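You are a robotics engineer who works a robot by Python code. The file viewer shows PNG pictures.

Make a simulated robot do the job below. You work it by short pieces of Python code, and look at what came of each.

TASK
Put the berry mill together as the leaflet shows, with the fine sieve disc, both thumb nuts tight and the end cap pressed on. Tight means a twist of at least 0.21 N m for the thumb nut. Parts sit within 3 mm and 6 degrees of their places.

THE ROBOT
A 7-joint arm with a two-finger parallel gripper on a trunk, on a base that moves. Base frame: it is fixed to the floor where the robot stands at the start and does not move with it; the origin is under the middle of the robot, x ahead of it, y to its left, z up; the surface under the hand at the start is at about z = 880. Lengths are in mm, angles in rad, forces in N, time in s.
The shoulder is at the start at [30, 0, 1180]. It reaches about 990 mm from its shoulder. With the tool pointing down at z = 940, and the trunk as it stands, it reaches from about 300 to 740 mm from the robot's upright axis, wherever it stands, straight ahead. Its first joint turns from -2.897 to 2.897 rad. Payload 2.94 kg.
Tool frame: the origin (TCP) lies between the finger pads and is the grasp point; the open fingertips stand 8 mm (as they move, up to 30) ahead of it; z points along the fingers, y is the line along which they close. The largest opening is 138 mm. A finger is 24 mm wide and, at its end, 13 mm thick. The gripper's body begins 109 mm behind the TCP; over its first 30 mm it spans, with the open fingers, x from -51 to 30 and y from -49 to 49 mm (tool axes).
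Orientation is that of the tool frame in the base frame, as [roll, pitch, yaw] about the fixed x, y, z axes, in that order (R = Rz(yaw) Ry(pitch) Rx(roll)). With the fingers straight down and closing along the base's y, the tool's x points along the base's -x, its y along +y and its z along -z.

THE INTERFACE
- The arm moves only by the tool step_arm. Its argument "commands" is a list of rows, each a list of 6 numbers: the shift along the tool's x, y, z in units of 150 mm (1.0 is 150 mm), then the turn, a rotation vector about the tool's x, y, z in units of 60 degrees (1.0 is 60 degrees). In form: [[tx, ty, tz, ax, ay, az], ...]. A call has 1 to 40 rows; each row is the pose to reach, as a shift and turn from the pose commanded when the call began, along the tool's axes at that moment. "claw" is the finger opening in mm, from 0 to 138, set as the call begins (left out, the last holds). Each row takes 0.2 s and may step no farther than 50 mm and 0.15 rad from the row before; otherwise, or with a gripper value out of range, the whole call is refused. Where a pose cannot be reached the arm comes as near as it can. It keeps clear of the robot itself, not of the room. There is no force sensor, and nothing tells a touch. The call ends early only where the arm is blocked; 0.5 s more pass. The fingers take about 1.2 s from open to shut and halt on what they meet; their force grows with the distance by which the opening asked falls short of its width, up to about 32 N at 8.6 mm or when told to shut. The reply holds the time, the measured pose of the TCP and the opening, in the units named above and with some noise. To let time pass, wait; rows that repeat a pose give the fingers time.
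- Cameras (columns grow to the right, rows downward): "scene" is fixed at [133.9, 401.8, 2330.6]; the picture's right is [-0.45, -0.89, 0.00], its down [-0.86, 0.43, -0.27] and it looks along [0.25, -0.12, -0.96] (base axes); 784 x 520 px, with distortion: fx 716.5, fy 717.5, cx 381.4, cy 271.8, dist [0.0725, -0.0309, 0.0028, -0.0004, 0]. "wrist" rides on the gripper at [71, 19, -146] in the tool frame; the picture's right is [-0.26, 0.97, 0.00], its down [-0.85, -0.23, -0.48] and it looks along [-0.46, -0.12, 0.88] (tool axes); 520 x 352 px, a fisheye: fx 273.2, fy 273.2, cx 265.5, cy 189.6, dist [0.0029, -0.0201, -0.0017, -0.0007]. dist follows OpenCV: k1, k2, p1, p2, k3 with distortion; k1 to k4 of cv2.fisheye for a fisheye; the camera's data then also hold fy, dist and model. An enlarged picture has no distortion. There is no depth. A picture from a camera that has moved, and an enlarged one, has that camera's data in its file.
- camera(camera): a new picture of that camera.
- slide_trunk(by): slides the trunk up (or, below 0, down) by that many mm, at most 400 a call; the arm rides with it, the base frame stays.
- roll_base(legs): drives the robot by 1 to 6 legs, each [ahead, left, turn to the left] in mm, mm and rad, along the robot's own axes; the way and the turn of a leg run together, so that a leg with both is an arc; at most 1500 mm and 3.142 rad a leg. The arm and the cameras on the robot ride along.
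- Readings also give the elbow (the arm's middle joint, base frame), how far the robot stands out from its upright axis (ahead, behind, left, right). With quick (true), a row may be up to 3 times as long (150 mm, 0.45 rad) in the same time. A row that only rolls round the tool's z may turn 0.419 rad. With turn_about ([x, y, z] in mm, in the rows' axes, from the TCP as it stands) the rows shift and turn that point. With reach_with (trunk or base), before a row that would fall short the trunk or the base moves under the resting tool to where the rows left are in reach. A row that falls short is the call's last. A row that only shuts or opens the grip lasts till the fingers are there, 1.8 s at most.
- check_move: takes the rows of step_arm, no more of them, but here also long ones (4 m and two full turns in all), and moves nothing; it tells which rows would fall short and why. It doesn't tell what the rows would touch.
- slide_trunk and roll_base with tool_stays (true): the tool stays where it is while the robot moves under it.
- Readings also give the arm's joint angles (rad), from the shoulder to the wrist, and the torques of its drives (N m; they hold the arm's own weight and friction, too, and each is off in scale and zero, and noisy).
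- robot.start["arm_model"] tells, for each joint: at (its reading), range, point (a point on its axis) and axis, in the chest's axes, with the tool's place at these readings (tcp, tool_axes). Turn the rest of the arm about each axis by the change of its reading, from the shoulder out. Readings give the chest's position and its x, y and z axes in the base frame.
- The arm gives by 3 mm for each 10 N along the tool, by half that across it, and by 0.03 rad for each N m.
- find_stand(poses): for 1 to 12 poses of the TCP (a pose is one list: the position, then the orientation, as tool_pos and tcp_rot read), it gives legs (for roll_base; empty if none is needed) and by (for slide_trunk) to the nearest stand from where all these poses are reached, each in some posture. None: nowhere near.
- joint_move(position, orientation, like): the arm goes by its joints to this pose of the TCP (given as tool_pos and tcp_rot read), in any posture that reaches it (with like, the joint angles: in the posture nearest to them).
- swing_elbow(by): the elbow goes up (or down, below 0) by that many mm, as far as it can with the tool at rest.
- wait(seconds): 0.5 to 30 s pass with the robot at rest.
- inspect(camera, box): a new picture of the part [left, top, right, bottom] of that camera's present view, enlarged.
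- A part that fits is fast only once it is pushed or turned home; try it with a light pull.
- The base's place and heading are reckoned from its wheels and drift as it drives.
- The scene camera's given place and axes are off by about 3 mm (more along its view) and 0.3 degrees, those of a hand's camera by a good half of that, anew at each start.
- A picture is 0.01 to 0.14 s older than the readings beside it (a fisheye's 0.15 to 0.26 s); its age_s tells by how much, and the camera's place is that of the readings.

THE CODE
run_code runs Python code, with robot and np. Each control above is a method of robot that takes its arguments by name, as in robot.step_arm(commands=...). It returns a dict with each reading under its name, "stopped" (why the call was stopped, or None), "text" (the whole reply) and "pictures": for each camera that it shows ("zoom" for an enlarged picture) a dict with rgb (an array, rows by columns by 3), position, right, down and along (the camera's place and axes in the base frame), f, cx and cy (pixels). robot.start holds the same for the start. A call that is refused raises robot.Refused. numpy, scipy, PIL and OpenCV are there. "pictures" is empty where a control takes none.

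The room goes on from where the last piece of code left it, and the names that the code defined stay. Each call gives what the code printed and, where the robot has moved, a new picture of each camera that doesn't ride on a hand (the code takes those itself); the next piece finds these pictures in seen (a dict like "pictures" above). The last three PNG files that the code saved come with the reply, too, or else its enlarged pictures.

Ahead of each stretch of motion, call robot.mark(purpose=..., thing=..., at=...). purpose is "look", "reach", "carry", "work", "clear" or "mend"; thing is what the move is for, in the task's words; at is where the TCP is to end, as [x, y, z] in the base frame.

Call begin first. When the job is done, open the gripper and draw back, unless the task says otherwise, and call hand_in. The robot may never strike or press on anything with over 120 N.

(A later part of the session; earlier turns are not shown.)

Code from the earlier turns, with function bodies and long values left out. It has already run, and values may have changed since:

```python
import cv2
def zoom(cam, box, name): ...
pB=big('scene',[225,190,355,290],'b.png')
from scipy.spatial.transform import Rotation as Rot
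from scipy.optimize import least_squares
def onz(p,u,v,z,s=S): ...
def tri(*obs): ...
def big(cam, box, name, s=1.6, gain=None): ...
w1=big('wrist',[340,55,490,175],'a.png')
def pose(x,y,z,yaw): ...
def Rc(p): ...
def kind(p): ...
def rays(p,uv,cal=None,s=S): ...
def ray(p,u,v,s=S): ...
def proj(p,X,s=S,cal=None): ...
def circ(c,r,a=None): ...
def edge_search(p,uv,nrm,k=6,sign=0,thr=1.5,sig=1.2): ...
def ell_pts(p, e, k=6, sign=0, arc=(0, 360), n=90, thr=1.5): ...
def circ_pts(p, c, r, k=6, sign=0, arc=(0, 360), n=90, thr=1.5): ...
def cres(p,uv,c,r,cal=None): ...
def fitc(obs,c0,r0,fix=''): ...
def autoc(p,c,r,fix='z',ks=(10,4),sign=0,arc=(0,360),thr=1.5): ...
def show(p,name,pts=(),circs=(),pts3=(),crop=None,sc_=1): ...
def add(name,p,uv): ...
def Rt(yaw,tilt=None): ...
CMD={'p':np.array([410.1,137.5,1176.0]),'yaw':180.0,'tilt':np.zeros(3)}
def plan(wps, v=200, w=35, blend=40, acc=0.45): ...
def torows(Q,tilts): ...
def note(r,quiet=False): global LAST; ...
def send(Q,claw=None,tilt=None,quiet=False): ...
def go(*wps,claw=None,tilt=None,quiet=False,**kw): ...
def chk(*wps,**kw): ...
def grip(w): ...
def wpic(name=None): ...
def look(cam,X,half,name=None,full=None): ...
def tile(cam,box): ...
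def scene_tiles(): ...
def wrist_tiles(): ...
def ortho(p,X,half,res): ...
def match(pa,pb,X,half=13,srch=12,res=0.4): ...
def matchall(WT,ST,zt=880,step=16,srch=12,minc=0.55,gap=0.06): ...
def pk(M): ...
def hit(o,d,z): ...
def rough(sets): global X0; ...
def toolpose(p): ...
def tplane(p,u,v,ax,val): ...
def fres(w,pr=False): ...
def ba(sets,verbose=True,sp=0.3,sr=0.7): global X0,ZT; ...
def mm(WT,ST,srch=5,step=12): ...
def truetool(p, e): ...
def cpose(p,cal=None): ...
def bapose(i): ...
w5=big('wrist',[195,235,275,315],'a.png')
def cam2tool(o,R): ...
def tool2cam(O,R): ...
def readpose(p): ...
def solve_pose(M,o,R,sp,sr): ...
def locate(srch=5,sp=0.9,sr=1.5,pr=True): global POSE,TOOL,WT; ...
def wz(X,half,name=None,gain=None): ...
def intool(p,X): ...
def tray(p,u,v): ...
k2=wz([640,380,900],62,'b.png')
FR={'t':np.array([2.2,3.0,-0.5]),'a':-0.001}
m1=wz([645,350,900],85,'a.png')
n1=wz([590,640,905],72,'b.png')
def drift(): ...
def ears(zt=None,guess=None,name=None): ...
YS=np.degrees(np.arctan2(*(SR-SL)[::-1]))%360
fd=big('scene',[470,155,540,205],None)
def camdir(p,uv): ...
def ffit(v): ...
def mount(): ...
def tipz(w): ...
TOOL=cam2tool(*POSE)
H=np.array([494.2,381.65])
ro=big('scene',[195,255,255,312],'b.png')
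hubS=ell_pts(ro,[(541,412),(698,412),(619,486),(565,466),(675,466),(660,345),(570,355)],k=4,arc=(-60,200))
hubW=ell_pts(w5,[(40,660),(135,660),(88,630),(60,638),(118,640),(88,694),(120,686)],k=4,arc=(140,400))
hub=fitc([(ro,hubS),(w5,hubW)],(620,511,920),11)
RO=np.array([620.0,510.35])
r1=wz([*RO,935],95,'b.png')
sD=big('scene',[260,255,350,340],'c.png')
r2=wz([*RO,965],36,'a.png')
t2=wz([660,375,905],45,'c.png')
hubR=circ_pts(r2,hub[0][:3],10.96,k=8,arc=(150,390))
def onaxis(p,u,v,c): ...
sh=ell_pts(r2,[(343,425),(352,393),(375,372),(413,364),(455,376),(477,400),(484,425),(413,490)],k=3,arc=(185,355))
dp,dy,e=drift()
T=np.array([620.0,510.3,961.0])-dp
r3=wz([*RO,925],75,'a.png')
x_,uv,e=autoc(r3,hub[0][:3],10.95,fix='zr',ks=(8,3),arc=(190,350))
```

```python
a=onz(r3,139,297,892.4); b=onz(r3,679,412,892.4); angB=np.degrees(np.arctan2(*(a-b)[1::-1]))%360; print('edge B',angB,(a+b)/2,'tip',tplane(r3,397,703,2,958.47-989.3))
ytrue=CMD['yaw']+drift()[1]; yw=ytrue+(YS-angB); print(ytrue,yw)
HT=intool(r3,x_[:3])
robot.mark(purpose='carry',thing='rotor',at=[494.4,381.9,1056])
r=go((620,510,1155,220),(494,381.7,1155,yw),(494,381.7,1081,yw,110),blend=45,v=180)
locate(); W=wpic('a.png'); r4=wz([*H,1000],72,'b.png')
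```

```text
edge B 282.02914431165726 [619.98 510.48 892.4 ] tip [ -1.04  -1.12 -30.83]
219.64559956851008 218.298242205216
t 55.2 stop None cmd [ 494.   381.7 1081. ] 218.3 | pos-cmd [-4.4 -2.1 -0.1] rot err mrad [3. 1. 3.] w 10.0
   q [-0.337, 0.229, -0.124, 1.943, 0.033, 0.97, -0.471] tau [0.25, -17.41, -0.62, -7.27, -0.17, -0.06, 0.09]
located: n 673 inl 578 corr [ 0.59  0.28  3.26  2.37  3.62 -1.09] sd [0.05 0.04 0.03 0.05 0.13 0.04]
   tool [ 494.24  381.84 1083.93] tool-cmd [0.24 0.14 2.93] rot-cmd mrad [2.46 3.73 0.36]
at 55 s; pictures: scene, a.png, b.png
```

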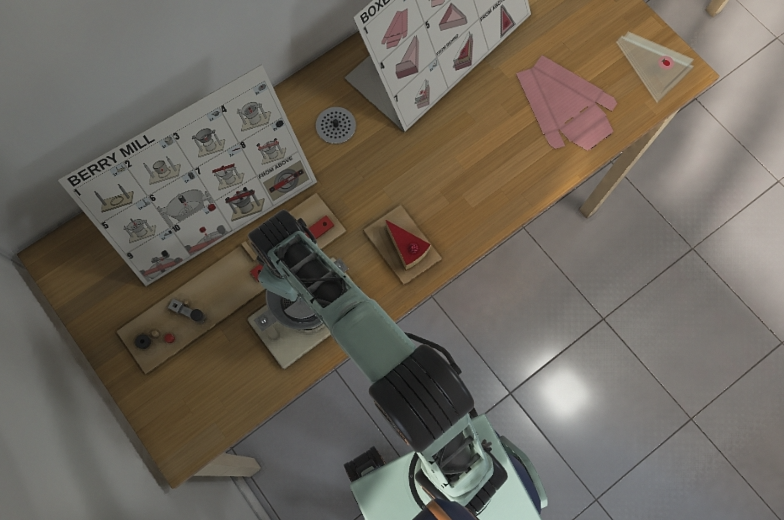

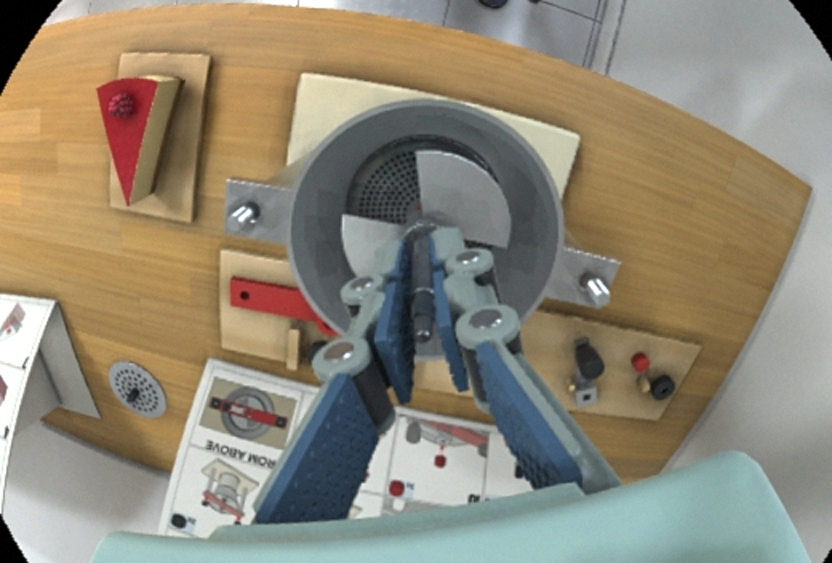

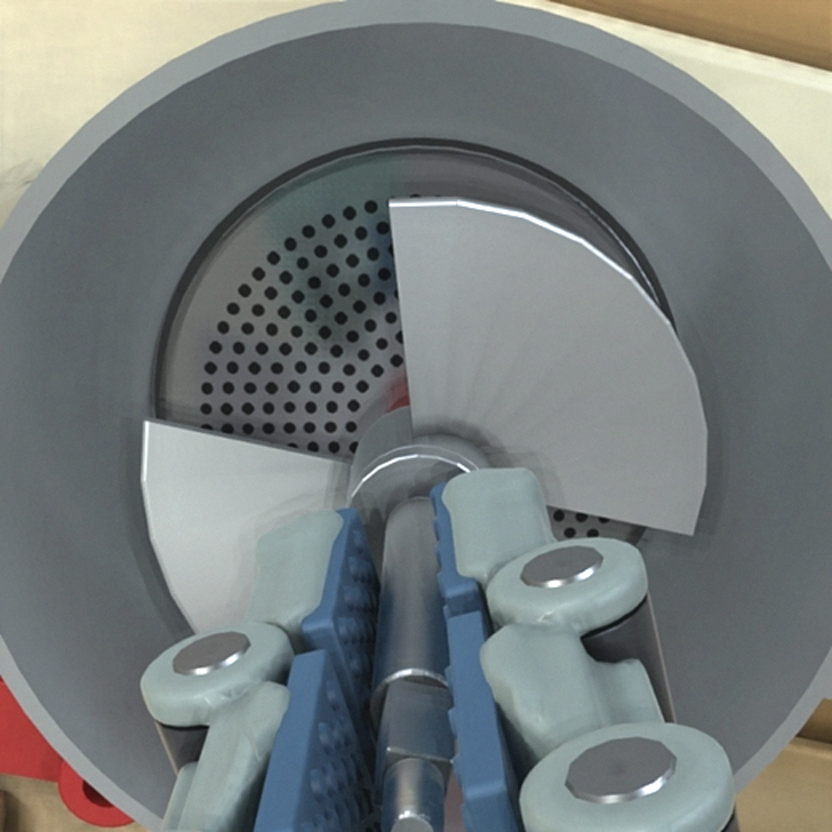

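```python
def blobs(p,amin,amax,k=25,dk=22):
    g=p['im'].astype(np.float32).mean(2); g=cv2.GaussianBlur(g,(0,0),1.0)
    bg=cv2.morphologyEx(g,cv2.MORPH_CLOSE,cv2.getStructuringElement(cv2.MORPH_ELLIPSE,(k,k)))
    m=((g/bg)<0.62).astype('uint8'); n,l,st,c=cv2.connectedComponentsWithStats(m)
    return np.array([c[i] for i in range(1,n) if amin<st[i,4]<amax and 0.7<st[i,2]/st[i,3]<1.4 and st[i,4]>0.66*st[i,2]*st[i,3]])
b=blobs(fd,80,300,k=29); o,d=rays(fd,b); X=hit(o,d,884.45); rr=np.hypot(*(X[:,:2]-[571.95,-124.1]).T); rr=np.sort(rr[rr<40])
RINGS=np.array([g.mean() for g in np.split(rr,np.where(np.diff(rr)>1)[0]+1)]); print(RINGS,len(rr))
def discfit(obs,c0,fixz=False):
    def f(v):
        out=[]
        for p,b in obs:
            o,d=rays(p,b); X=hit(o,d,c0[2] if fixz else v[2]); r=np.hypot(*(X[:,:2]-v[:2]).T)
            out.append(r-RINGS[np.abs(r[:,None]-RINGS).argmin(1)])
        return np.concatenate(out)
    s=least_squares(f,c0,loss='cauchy',f_scale=0.1); return s.x,np.median(np.abs(s.fun)).round(3),len(s.fun)
b4=blobs(r4,50,200,k=23); bS=blobs(sD,30,150,k=21)
print('wrist only',discfit([(r4,b4)],[494.5,382,987.2],True)); print('scene only',discfit([(sD,bS)],[494.5,382,987.2],True))
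DC=discfit([(r4,b4),(sD,bS)],[494.5,382,987.2]); print('both',DC)
g=TOOL[0]+TOOL[1]@HT
x_,uv,e=autoc(r4,g,10.95,fix='zr',ks=(6,3),arc=(190,350)); print('hub',x_,e,intool(r4,x_[:3]))
zb=TOOL[0][2]-(958.47-892.4); a=onz(r4,146,420,zb); b=onz(r4,694,535,zb); print('B',np.degrees(np.arctan2(*(a-b)[1::-1]))%360,(a+b)/2,intool(r4,(a+b)/2),np.linalg.norm(a-b))
r5=wz(TOOL[0]+[0,0,20],35,'a.png'); show(r4,'b.png',[b4,uv]);
```

```text
[11.87 15.42 18.97 22.52 26.1  29.64 33.22 36.77] 336
wrist only (array([494.94, 382.22, 987.2 ]), np.float64(0.02), 82)
scene only (array([494.83, 382.08, 987.2 ]), np.float64(0.022), 46)
both (array([494.88, 382.21, 987.37]), np.float64(0.035), 128)
hub [ 493.91  382.26 1039.35   10.95] 0.093 [-0.02  0.5  44.58]
B 280.8390431035134 [ 493.7   382.74 1017.86] [-0.15  0.98 66.07] 86.02616100747605
at 55 s; pictures: a.png, b.png
```

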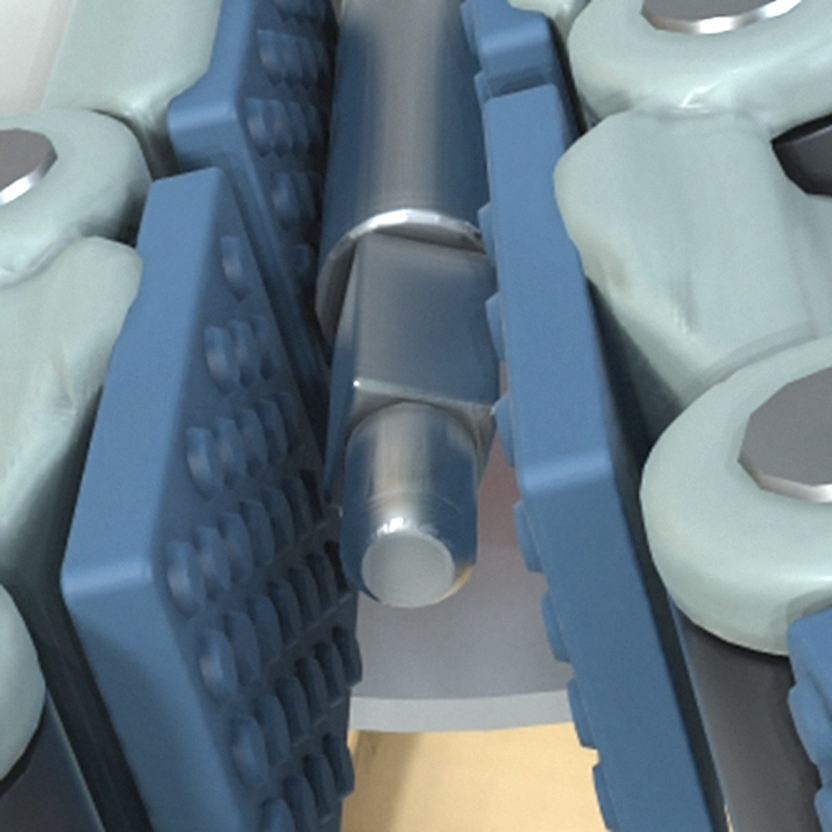

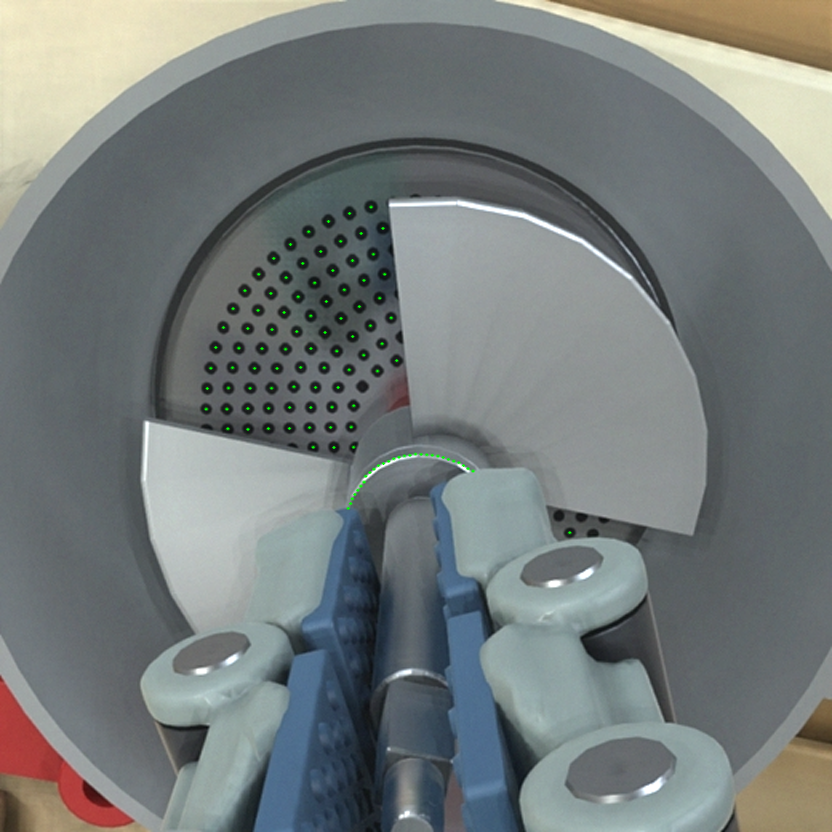

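```python
def plan(wps,v=200,w=35,blend=40,acc=0.4,soft=0.35):
    pts=[np.r_[CMD['p'],CMD['yaw']]]+[np.array(q[:4],float) for q in wps]
    vs=[(q[4] if len(q)>4 else v) for q in wps]
    D=[];V=[]
    def seg(a,b,sp,c=None):
        for t in np.linspace(0,1,60,endpoint=False):
            D.append(a+(b-a)*t if c is None else (1-t)**2*a+2*t*(1-t)*c+t*t*b); V.append(sp)
    cur=pts[0]
    for i in range(1,len(pts)):
        if i==len(pts)-1: seg(cur,pts[i],vs[i-1]); break
        l0=np.linalg.norm((pts[i]-pts[i-1])[:3]); l1=np.linalg.norm((pts[i+1]-pts[i])[:3])
        b=min(blend,l0*.5,l1*.5)
        a=pts[i]+(pts[i-1]-pts[i])*b/max(l0,1e-6); c=pts[i]+(pts[i+1]-pts[i])*b/max(l1,1e-6)
        seg(cur,a,vs[i-1]); seg(a,c,(vs[i-1]+vs[i])/2,pts[i]); cur=c
    D.append(pts[-1]); D=np.array(D); V=np.array(V)
    dl=np.linalg.norm(np.diff(D[:,:3],axis=0),axis=1); da=np.abs(np.diff(D[:,3]))
    dt=np.maximum(dl/V,da/w)+1e-9; T=np.r_[0,np.cumsum(dt)]; Tt=T[-1]
    ta=min(acc,Tt); tot=Tt+ta+soft; n=max(2,int(np.ceil(tot/0.2))); tt=np.linspace(0,tot,n+1)[1:]
    def s0_(t):
        t=np.clip(t,0,Tt+ta)
        return np.where(t<ta,t**2/(2*ta),np.where(t>Tt,Tt-(Tt+ta-t)**2/(2*ta),t-ta/2))
    s=np.mean([s0_(tt-k) for k in np.linspace(0,soft,15)],0); s[-1]=Tt
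    return np.stack([np.interp(s,T,D[:,i]) for i in range(4)],1)
tipT=tplane(r5,407,567,2,-30.83); botT=intool(r4,(a+b)/2); print(tipT,botT)
ax=TOOL[1]@(botT-tipT); ax/=np.linalg.norm(ax); print('axis',ax*1000)
fixr=np.cross(ax,[0,0,-1.]); print('turn mrad',fixr*1000)
BT=tipT+(botT-tipT)*(68.8+30.83)/(66.07+30.83)
Rn=Rot.from_rotvec(fixr).as_matrix()@TOOL[1]
Tn=np.array([494.9,382.2,1008.5])-Rn@BT
dp,dy,e=drift(); dp[2]=0.3
T=Tn-dp; print(T)
robot.mark(purpose='carry',thing='rotor',at=[494.9,382.2,1056])
r=go((*T,CMD['yaw']-0.1),v=12,tilt=CMD['tilt']+fixr)
locate(); print('hub bottom',TOOL[0]+TOOL[1]@BT,'tip',TOOL[0]+TOOL[1]@tipT)
r6=wz([*H,1000],72,'b.png')
```

```text
[ -1.19  -0.82 -30.83] [-0.15  0.98 66.07]
axis [ -20.7     8.38 -999.75]
turn mrad [ -8.38 -20.7   -0.  ]
[ 493.83  381.72 1077.  ]
t 56.5 stop None cmd [ 493.83  381.72 1077.  ] 218.2 | pos-cmd [-4.13 -1.02  0.1 ] rot err mrad [ 1.  2. -0.] w 10.0
   q [-0.349, 0.222, -0.126, 1.963, 0.016, 0.939, -0.445] tau [0.32, -16.95, -0.97, -7.53, -0.26, -0.05, 0.09]
located: n 658 inl 562 corr [ 0.64  0.47 -0.47  1.36  3.28 -1.88] sd [0.05 0.04 0.03 0.06 0.13 0.04]
   tool [ 493.71  382.48 1077.62] tool-cmd [-0.13  0.76  0.62] rot-cmd mrad [ 3.52  6.69 -6.26]
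hub bottom [ 494.33  382.89 1008.82] tip [ 494.63  382.78 1108.47]
at 57 s; pictures: scene, b.png
```

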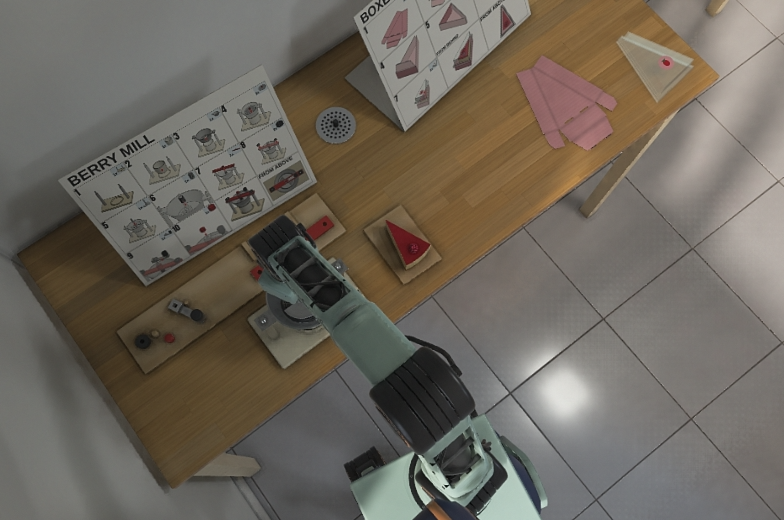

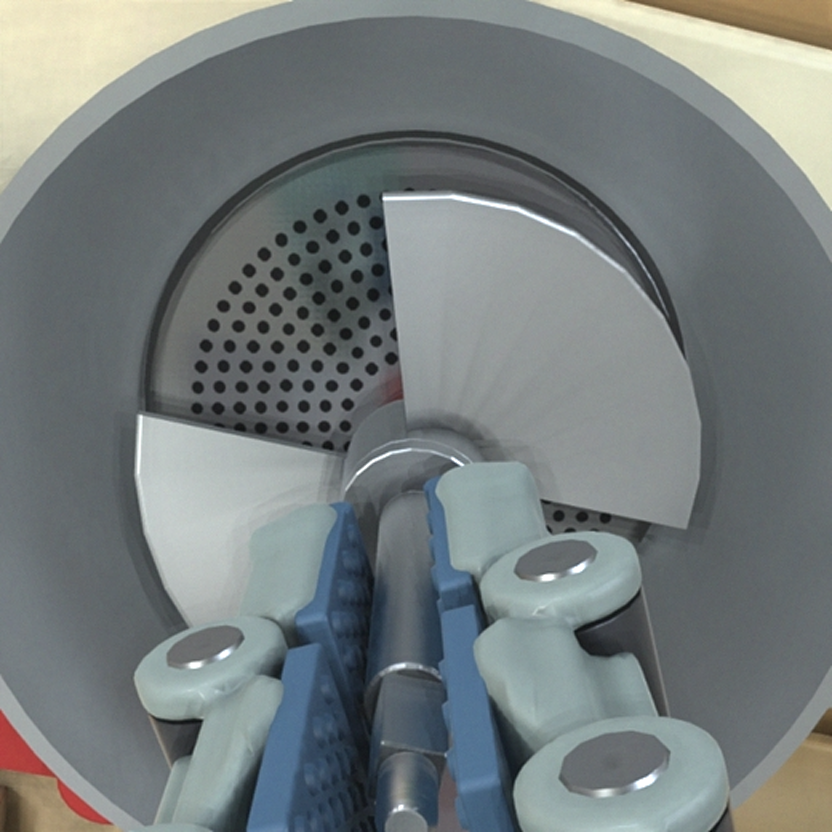

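```python
p0=CMD['p'].copy(); y0=CMD['yaw']+0.2
a1=p0[:2]+[0.4,-0.65]; a2=p0[:2]+[492.8-494.33,381.55-382.89]
robot.mark(purpose='carry',thing='rotor',at=[493,381.6,1056])
r=go((*a1,1074.5,y0,12),(*a1,1063,y0,20),(*a2,1058,y0,12),(*a2,1055.3,y0,10),blend=1.5)
locate(); print('hub bottom',TOOL[0]+TOOL[1]@BT,'tip',TOOL[0]+TOOL[1]@tipT)
r7=wz([*H,1000],85,'a.png')
print('disc',discfit([(r7,blobs(r7,40,200,k=23))],[493.5,381.8,987.3],True))
g=TOOL[0]+TOOL[1]@HT
x_,uv,e=autoc(r7,g,10.95,fix='zr',ks=(6,3),arc=(190,350)); print('hub',x_,e,intool(r7,x_[:3]))
r8=wz(TOOL[0]+[0,0,20],35,'b.png')
```

```text
t 59.1 stop None cmd [ 492.3   380.38 1055.3 ] 218.4 | pos-cmd [-4.8  -0.98  0.1 ] rot err mrad [ 1.  2. -4.] w 10.0
   q [-0.344, 0.25, -0.122, 1.998, 0.021, 0.876, -0.45] tau [0.46, -16.07, -0.75, -7.08, -0.08, 0.11, -0.02]
located: n 607 inl 518 corr [ 0.37  0.45 -0.85  1.5  -0.37  1.12] sd [0.05 0.04 0.03 0.06 0.14 0.05]
   tool [ 492.55  380.79 1055.68] tool-cmd [0.25 0.42 0.38] rot-cmd mrad [ 1.32  2.54 -7.36]
hub bottom [493.46 381.05 986.87] tip [ 493.35  381.17 1086.53]
disc (array([492.58, 377.12, 987.3 ]), np.float64(0.139), 60)
hub [ 493.1   380.72 1011.1    10.95] 0.061 [ 0.11  0.51 44.57]
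at 59 s; pictures: scene, a.png, b.png
```

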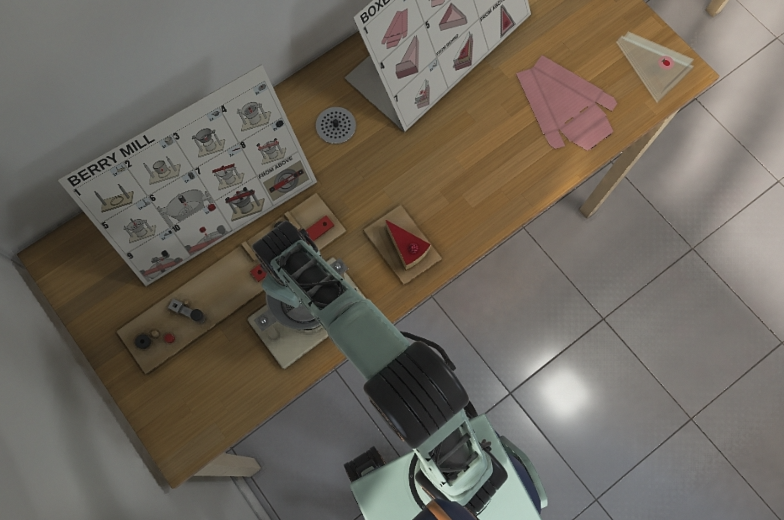

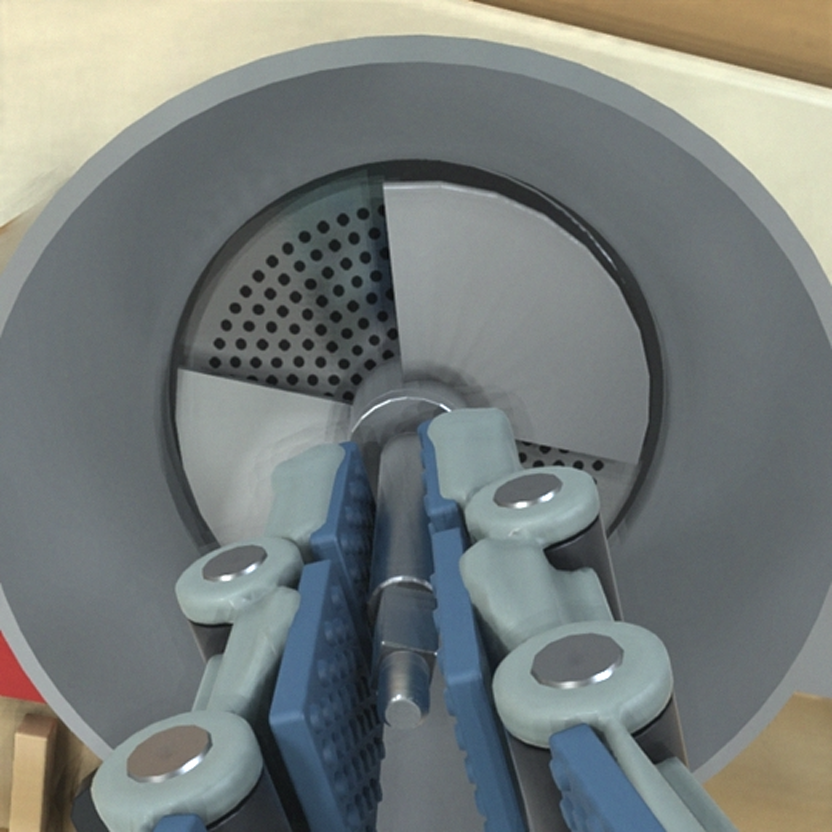

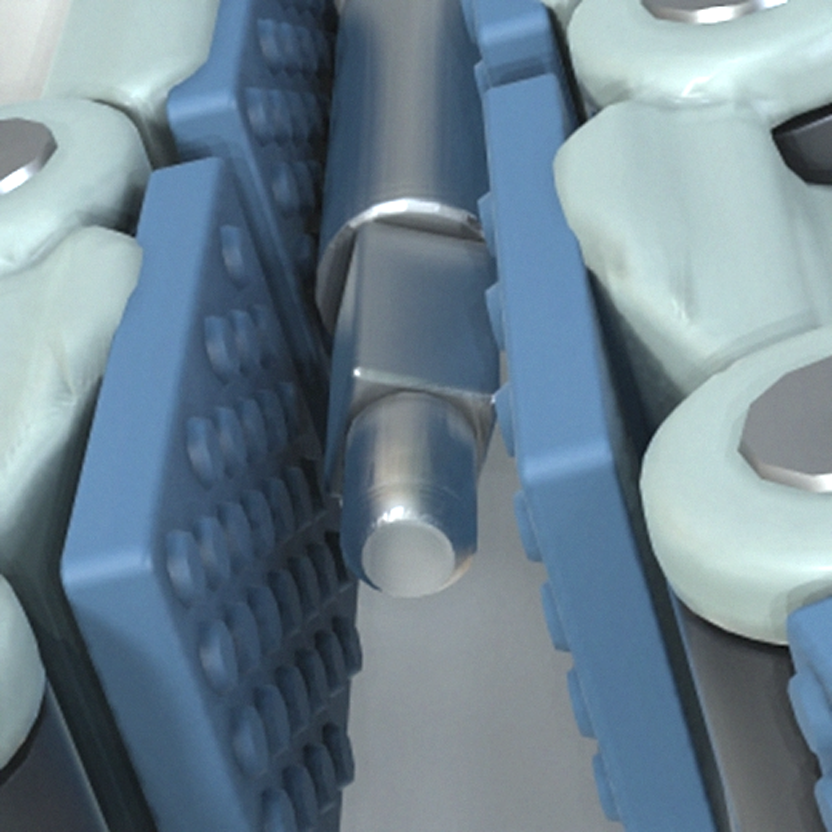

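```python
b7=blobs(r7,40,200,k=23)
res=sorted([discfit([(r7,b7)],[x,y,987.3],True) for x in (492,493,494,495) for y in (380,381,382,383)],key=lambda t:t[1]); print(res[0],res[-1])
x_,uv,e=autoc(r7,[*H,1036.6],67,fix='zr',ks=(8,3),arc=(150,390)); print('rim',x_,e)
sp1=ell_pts(t2,[(543,575),(560,536),(597,525),(635,545),(646,585),(630,620),(592,627),(555,607)],k=4,arc=(40,270))
print('spring top',tri((t2,594,576),(k2,399,563),(pB,428,420),(m1,568,653)))
print('outer',fitc([(t2,sp1)],(666,397,912.5),7.5,'z'))
print('inner',np.linalg.norm(onz(t2,558,567,912.5)-onz(t2,633,585,912.5)))
print('nutR',tri((k2,315,412),(pB,550,313),(m1,496,545),(t2,351,546)),'boss',tri((k2,472,396),(pB,637,456),(m1,599,541),(t2,325,237)))
print('rib R top corners',tri((t2,126,337),(pB,683,337),(k2,345,258)),tri((t2,191,348),(pB,712,315)),tri((t2,214,638),(pB,578,201),(k2,203,343)))
print('rib R',[onz(pB,*q,904) for q in((578,201),(609,178),(712,315),(683,337))])
print('rib L',[onz(pB,*q,904) for q in((222,448),(254,426),(357,563),(328,587))])
print('leaflet edge',onz(m1,150,180,882),onz(m1,620,825,882))
```

```text
(array([494.09, 380.48, 987.3 ]), np.float64(0.022), 60) (array([490.68, 383.91, 987.3 ]), np.float64(0.74), 60)
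rim [ 494.23  381.75 1036.6    67.  ] 0.028
spring top (array([665.82, 396.75, 912.9 ]), [0.21, 0.52, 0.19, 0.34])
outer (array([666.42, 396.52, 912.5 ,   8.07]), 0.105, 58)
inner 11.400778881763326
nutR (array([681.95, 356.99, 902.74]), [0.34, 0.37, 0.57, 0.13]) boss (array([632.13, 354.13, 917.85]), [0.3, 0.07, 0.37, 0.08])
rib R top corners (array([660.43, 325.03, 907.42]), [1.48, 5.23, 4.63]) (array([669.32, 319.83, 884.13]), [0.48, 0.48]) (array([706.89, 338.34, 902.15]), [0.41, 0.33, 0.12])
rib R [array([705.81, 338.42, 904.  ]), array([707.93, 328.74, 904.  ]), array([662.51, 320.94, 904.  ]), array([660.47, 330.  , 904.  ])]
rib L [array([685.91, 446.17, 904.  ]), array([687.63, 436.62, 904.  ]), array([642.9, 428.2, 904. ]), array([640.42, 437.24, 904.  ])]
leaflet edge [751.58 244.23 882.  ] [710.31 509.74 882.  ]
at 59 s; pictures: none, as the robot has not moved
```

```python
SP=np.array([665.9,396.8])
robot.mark(purpose='clear',thing='rotor',at=[493,381,1130])
r=grip(26)
robot.mark(purpose='reach',thing='spring',at=[665.9,396.8,925])
r=go((*CMD['p'][:2],1150,222),(655,396,1135,255),(*SP,950,272,150),blend=35,tilt=[-0.002,-0.003,0],w=45)
locate(); W=wpic('a.png'); s2=wz([*SP,905],45,'b.png')
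sD2=big('scene',[260,255,350,340],'c.png')
```

```text
t 59.6 stop None cmd [ 492.3   380.38 1055.3 ] 218.4 | pos-cmd [-4.8  -1.08  0.1 ] rot err mrad [ 1.  2. -4.] w 26.0
   q [-0.344, 0.25, -0.122, 1.998, 0.021, 0.876, -0.45] tau [0.08, -16.63, -0.93, -6.75, -0.24, -0.08, 0.07]
t 63.1 stop None cmd [665.9 396.8 950. ] 272.0 | pos-cmd [-4.4 -2.6 -0.8] rot err mrad [ 1. -1. -3.] w 26.0
   q [-0.169, 0.831, 0.028, 1.36, -0.026, 0.949, -1.396] tau [0.4, -26.96, -0.46, -6.68, -0.22, -0.14, 0.1]
located: n 157 inl 142 corr [ 1.77 -1.24  0.11  1.5   2.01 -0.55] sd [0.09 0.07 0.04 0.23 0.33 0.1 ]
   tool [665.59 396.68 950.7 ] tool-cmd [-0.31 -0.12  0.7 ] rot-cmd mrad [ 1.54  1.31 -5.53]
at 63 s; pictures: scene, a.png, b.png, c.png
```

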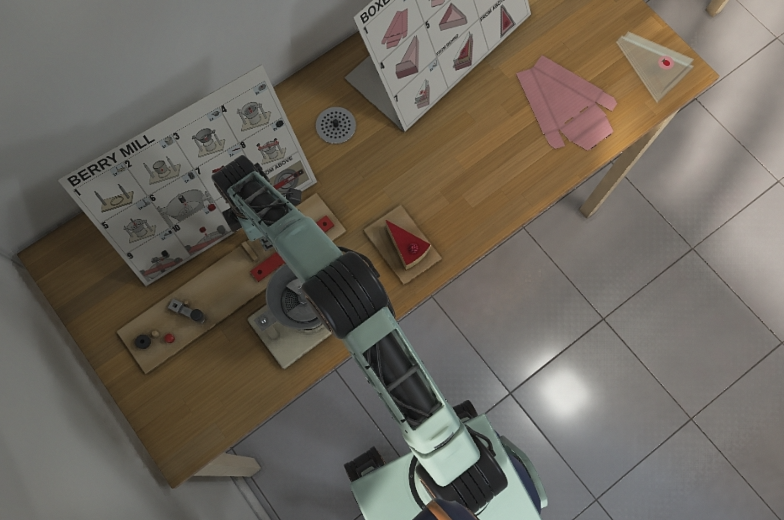

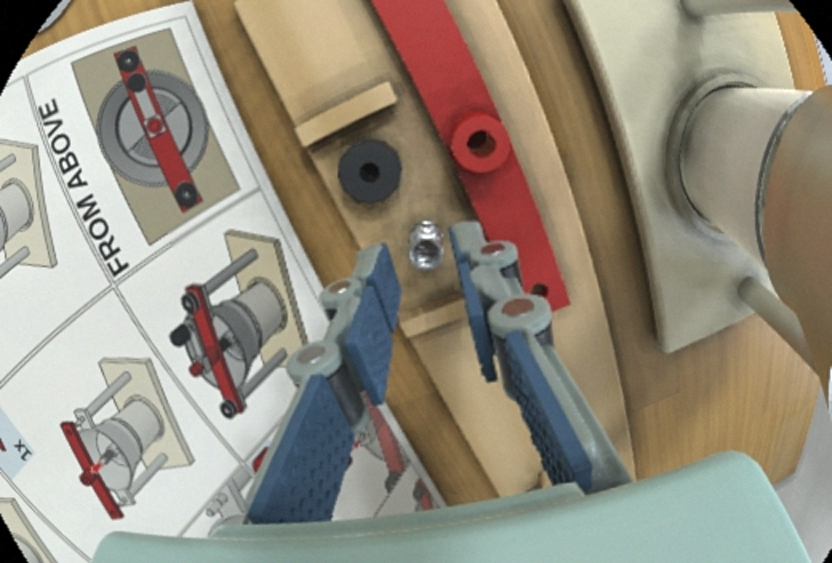

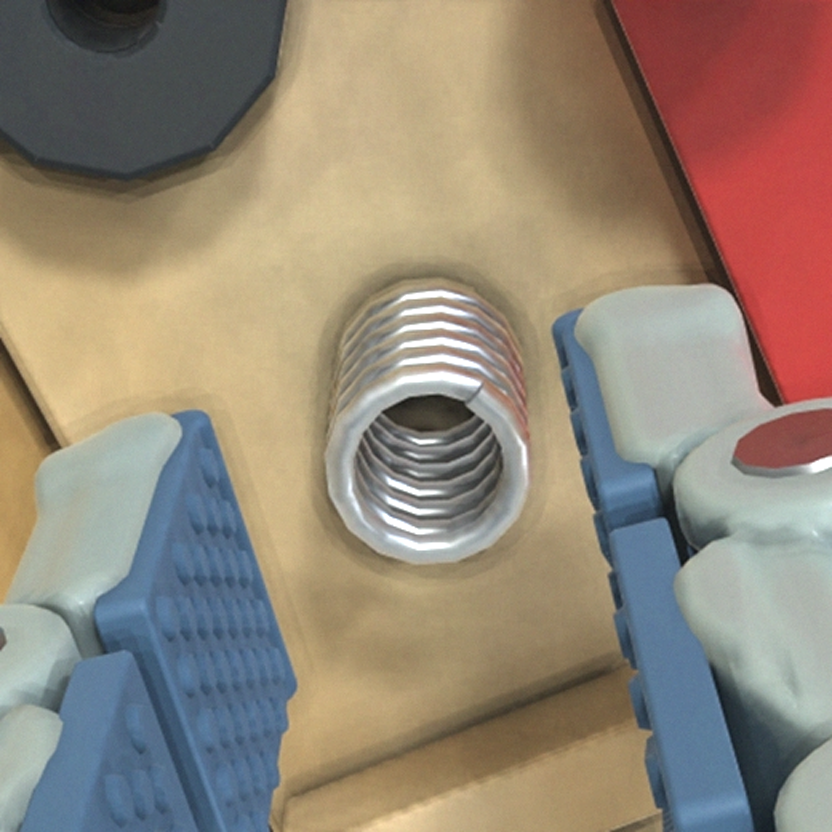

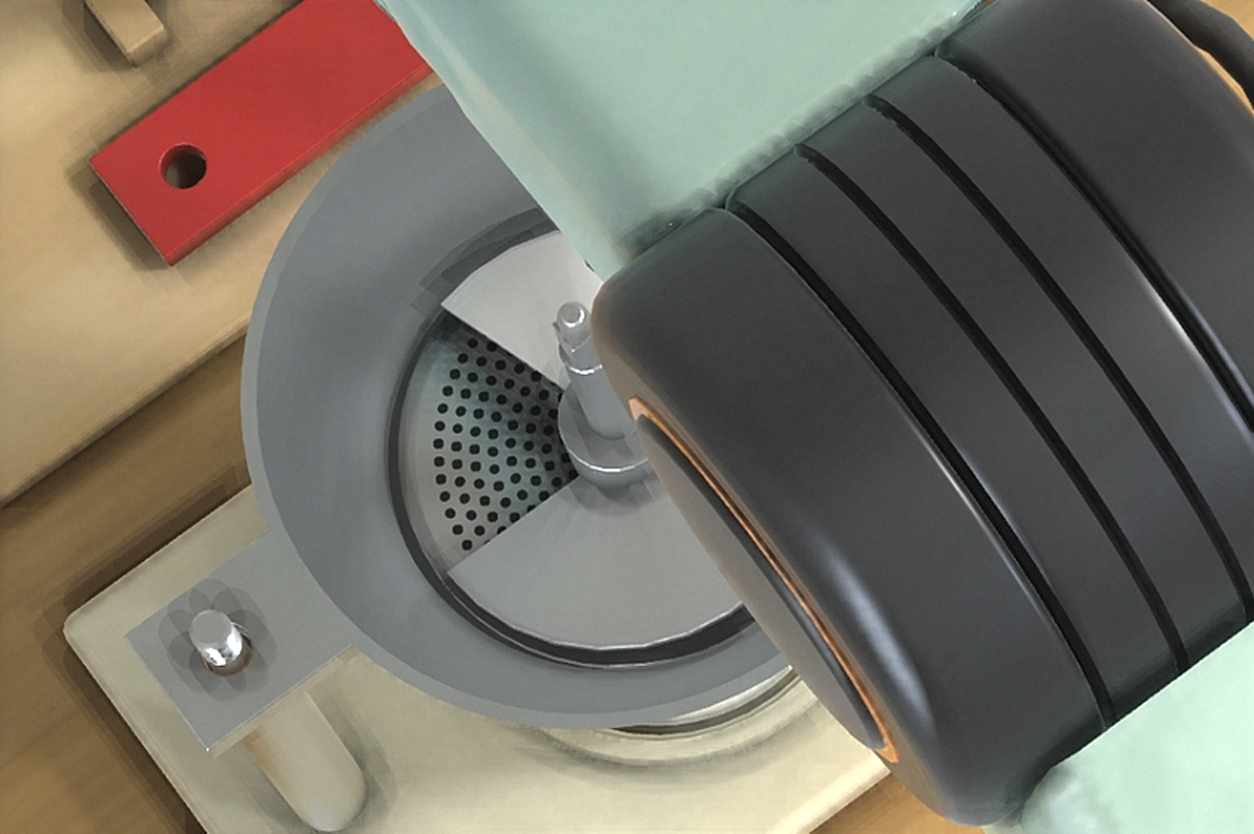

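```python
print('rotor tip',onz(sD2,573,314,1086.8))
x_,uv,e=autoc(sD2,[493.2,381,1011.3],10.95,fix='zr',ks=(5,3),arc=(40,220)); print('hub',x_,e)
so=ell_pts(s2,[(326,467),(529,467),(428,374),(428,563),(355,535),(500,535),(355,400)],k=5,arc=(-10,190))
si=ell_pts(s2,[(355,462),(503,462),(428,395),(428,531),(375,412),(480,510)],k=4,arc=(180,290))
print('outer',fitc([(s2,so)],(666,397,912),8,'z'),'inner',fitc([(s2,si)],(666,397,912),6,'z'))
print('top',tri((s2,428,466),(t2,594,576),(k2,399,563),(pB,428,420),(m1,568,653)))
bo=ell_pts(s2,[(340,335),(375,293),(430,278),(485,293),(519,335),(430,440)],k=4,arc=(205,335)); print('foot',fitc([(s2,bo)],(666,397,890.8),8,'z'))
nR=wz([682,357,902],30,'a.png'); bB=wz([632,354,918],30,'b.png')
dp,dy,e=drift()
T=np.array([665.9,396.8,925.5])-dp
robot.mark(purpose='reach',thing='spring',at=[float(v) for v in T])
r=go((*T,272),v=50)
r=grip(11)
locate(); s3=wz([*SP,908],40,'c.png')
```

```text
rotor tip [ 493.67  380.02 1086.8 ]
hub [ 493.2   380.54 1011.3    10.95] 0.053
outer (array([665.43, 398.32, 912.  ,   8.22]), 0.057, 50) inner (array([665.02, 398.2 , 912.  ,   6.36]), 0.024, 27)
top (array([665.42, 396.81, 913.58]), [0.51, 0.23, 0.31, 0.32, 0.67])
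foot (array([665.06, 397.06, 890.8 ,   8.07]), 0.046, 28)
t 64.8 stop None cmd [666.21 396.92 924.8 ] 272.0 | pos-cmd [-4.31 -1.92  0.3 ] rot err mrad [ 1. -1. -3.] w 26.0
   q [-0.169, 0.869, 0.028, 1.367, -0.03, 0.902, -1.395] tau [0.02, -27.26, -0.46, -6.92, -0.21, -0.17, 0.14]
t 65.6 stop None cmd [666.21 396.92 924.8 ] 272.0 | pos-cmd [-4.31 -1.92  0.2 ] rot err mrad [ 1. -1. -3.] w 16.8
   q [-0.169, 0.869, 0.028, 1.367, -0.03, 0.902, -1.395] tau [0.36, -26.78, -0.54, -6.71, -0.27, -0.06, 0.06]
located: n 100 inl 87 corr [ 1.78 -0.21 -0.8  -0.7   1.01 -0.83] sd [0.1  0.1  0.05 0.35 0.47 0.15]
   tool [665.55 396.91 924.31] tool-cmd [-0.66 -0.01 -0.49] rot-cmd mrad [ 1.6   0.87 -6.84]
at 66 s; pictures: scene, a.png, b.png, c.png
```

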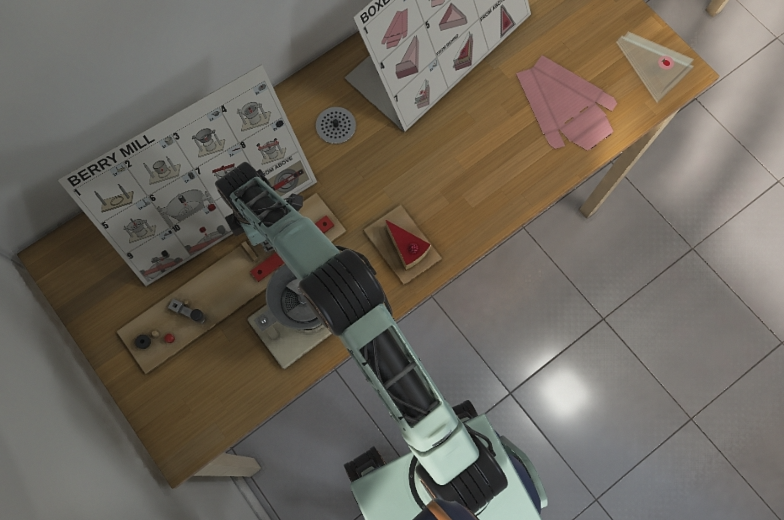

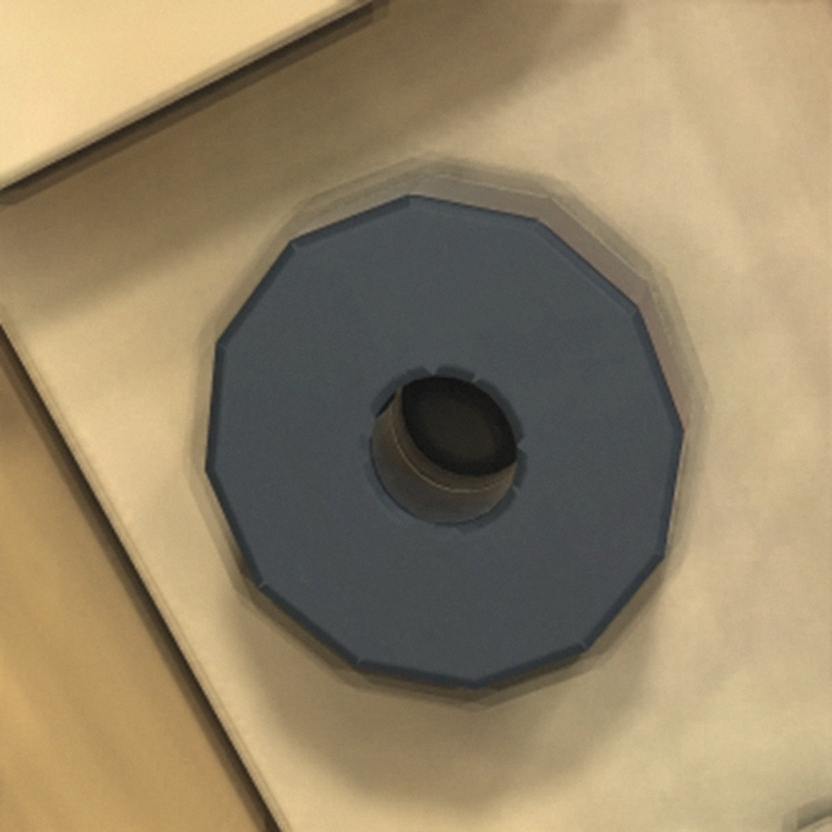

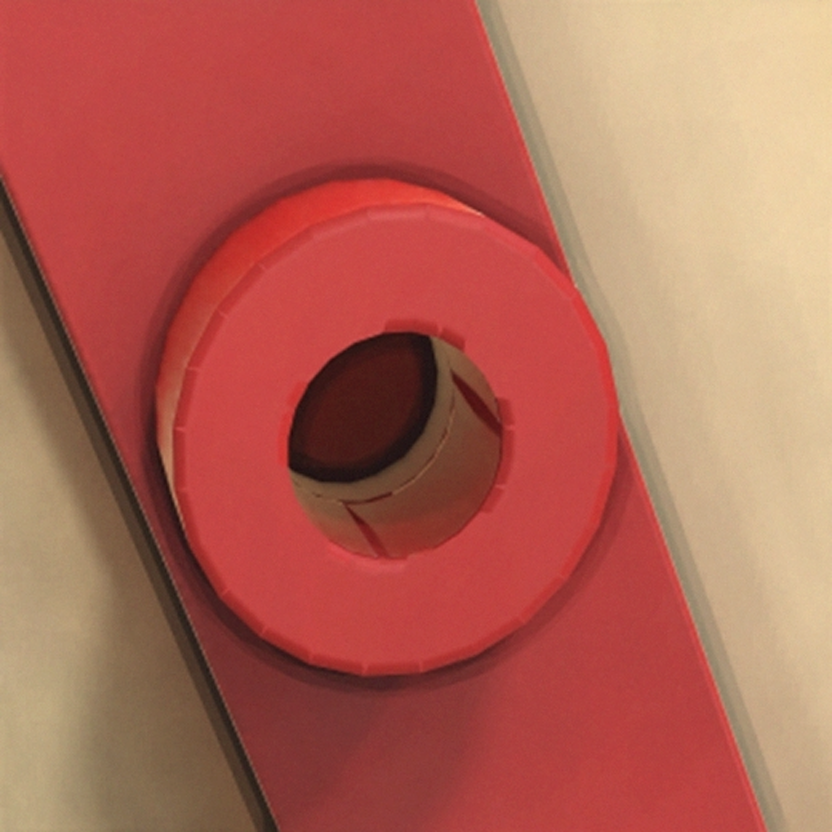

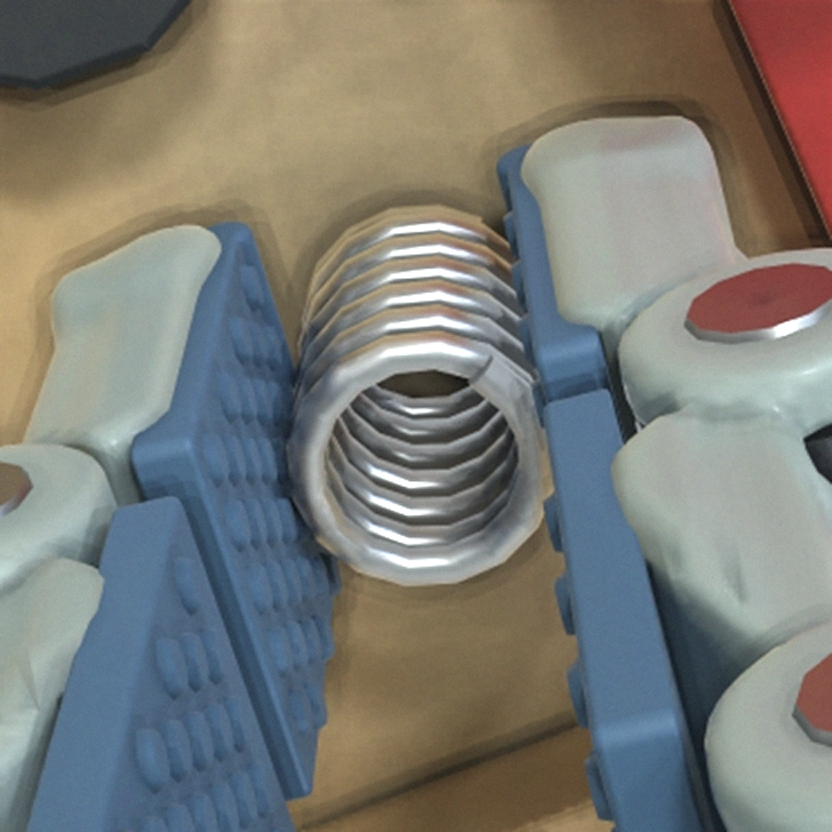

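```python
print('before: top on axis',onaxis(s2,428,466,[665.1,397.06]))
bo3=ell_pts(s3,[(310,280),(350,226),(430,206),(490,222),(525,270),(420,400)],k=5,arc=(205,320))
ft=fitc([(s3,bo3)],(665.5,397,890.8),8.1,'zr'); print('foot',ft,intool(s3,ft[0][:3]))
tp=onz(s3,421,462,914.4); print('top',tp,intool(s3,tp))
SF=intool(s3,ft[0][:3]); STp=intool(s3,tp); SB=SF+[0,0,1.1]
RT=np.array([493.6,380.1])
robot.mark(purpose='carry',thing='spring',at=[493.5,380.2,1047])
r=go((*CMD['p'][:2],1150,270),(*RT,1165,265),(*RT,1127,265,80),blend=55,v=180)
locate(); print('spring bottom',TOOL[0]+TOOL[1]@SB,'top',TOOL[0]+TOOL[1]@STp)
s4=wz([*RT,1080],45,'a.png'); s5=wz([*RT,1020],70,'b.png')
```

```text
before: top on axis (np.float64(914.1407261737068), np.float64(0.015936340599858587))
foot (array([665.56, 397.12, 890.8 ,   8.1 ]), 0.044, 27) [-0.23  0.05 33.51]
top [665.52 397.   914.4 ] [-0.1   0.04  9.91]
t 69.2 stop None cmd [ 493.6  380.1 1127. ] 265.0 | pos-cmd [-4.7 -2.   0. ] rot err mrad [-1.  3.  0.] w 16.8
   q [-0.202, 0.171, 0.024, 1.874, -0.007, 1.096, -1.25] tau [0.32, -14.88, -0.7, -7.37, -0.19, -0.14, 0.03]
located: n 559 inl 474 corr [-0.11  0.08 -0.32 -0.05  0.86  0.43] sd [0.07 0.06 0.03 0.09 0.16 0.06]
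   tool [ 492.65  379.93 1128.31] tool-cmd [-0.95 -0.17  1.31] rot-cmd mrad [-0.18  3.81 -3.61]
spring bottom [ 492.59  380.09 1093.7 ] top [ 492.61  380.01 1118.4 ]
at 69 s; pictures: scene, a.png, b.png
```

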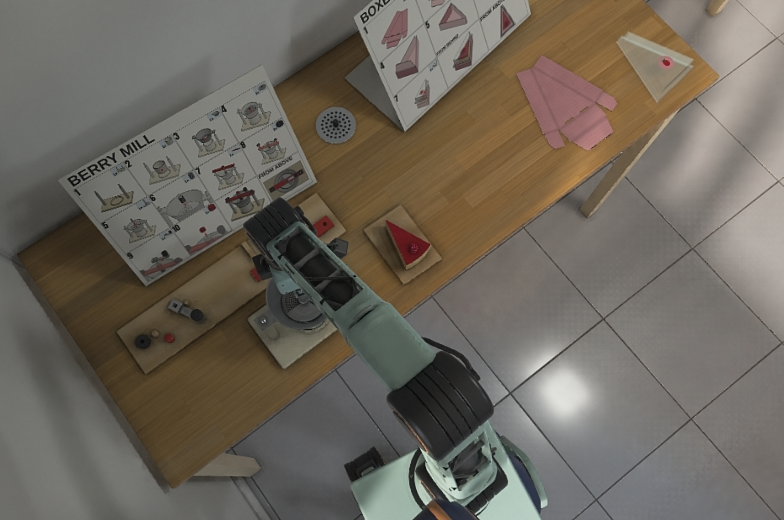

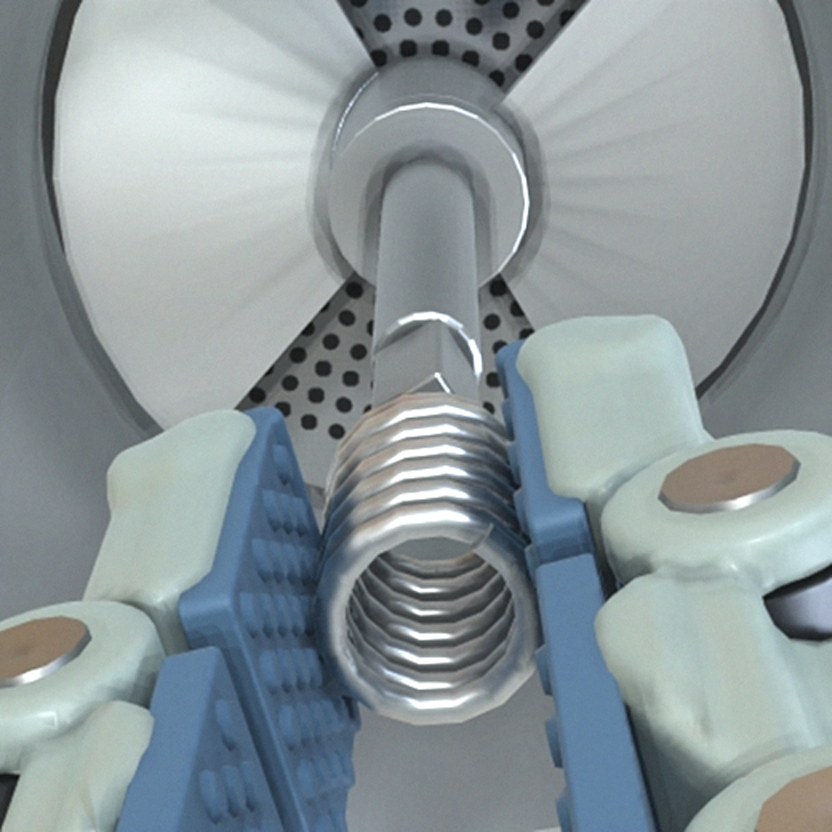

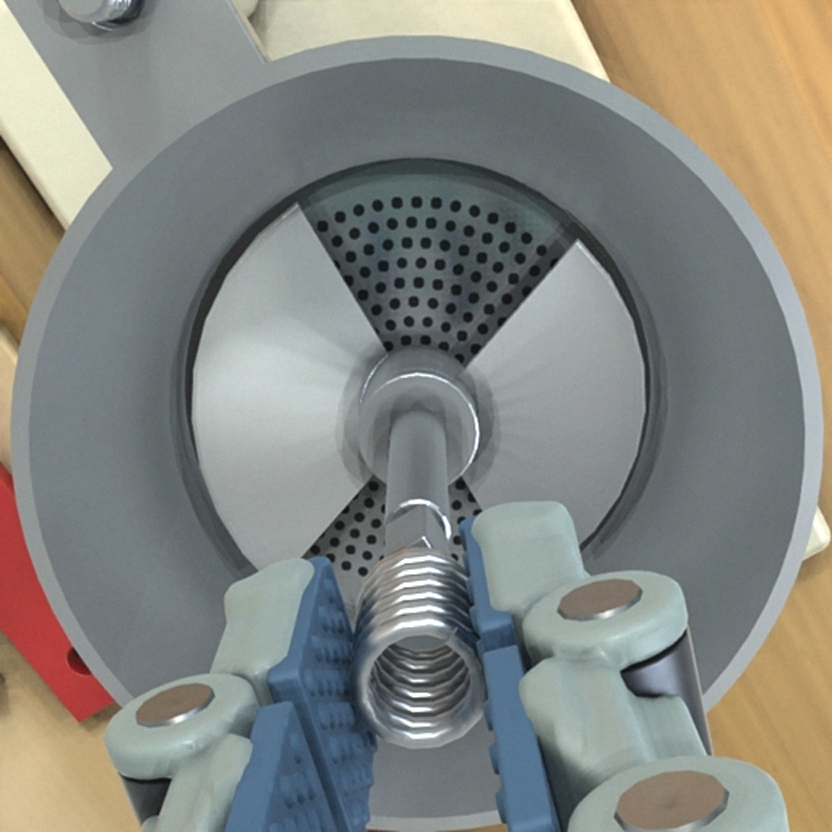

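```python
hubz=1011.4
x_,uv,e=autoc(s4,[493.2,380.5,hubz],10.95,fix='zr',ks=(5,3),arc=(150,400)); print('hub',x_,e)
hS=circ_pts(sD2,[493.2,380.54,hubz],10.95,k=3,arc=(40,220)); print('hub both',fitc([(s4,uv),(sD2,hS)],x_[:3],10.95,'r'))
sh4=ell_pts(s4,[(373,360),(381,337),(400,319),(428,312),(458,319),(476,338),(482,362),(428,410)],k=3,arc=(195,350),sign=-1)
print('shoulder',fitc([(s4,sh4)],[493.4,380.3,hubz+53.3],5.1,'zr'))
print('top in hand',intool(s4,onz(s4,430,615,TOOL[0][2]-9.91)))
bo4=ell_pts(s4,[(332,465),(360,413),(430,392),(490,410),(515,450),(425,560)],k=4,arc=(205,320))
ft=fitc([(s4,bo4)],TOOL[0]+TOOL[1]@SF,8.1,'zr'); print('foot',ft,intool(s4,ft[0][:3]))
show(s4,'a.png',[uv,sh4,bo4]);
```

```text
hub [ 493.25  380.38 1011.4    10.95] 0.029
hub both (array([ 493.3 ,  380.52, 1010.88,   10.95]), 0.034, 102)
shoulder (array([ 493.2 ,  380.32, 1064.7 ,    5.1 ]), 0.069, 32)
top in hand [0.03 0.09 9.91]
foot (array([ 492.75,  380.04, 1094.8 ,    8.1 ]), 0.076, 28) [-0.2  -0.11 33.51]
at 69 s; pictures: a.png
```

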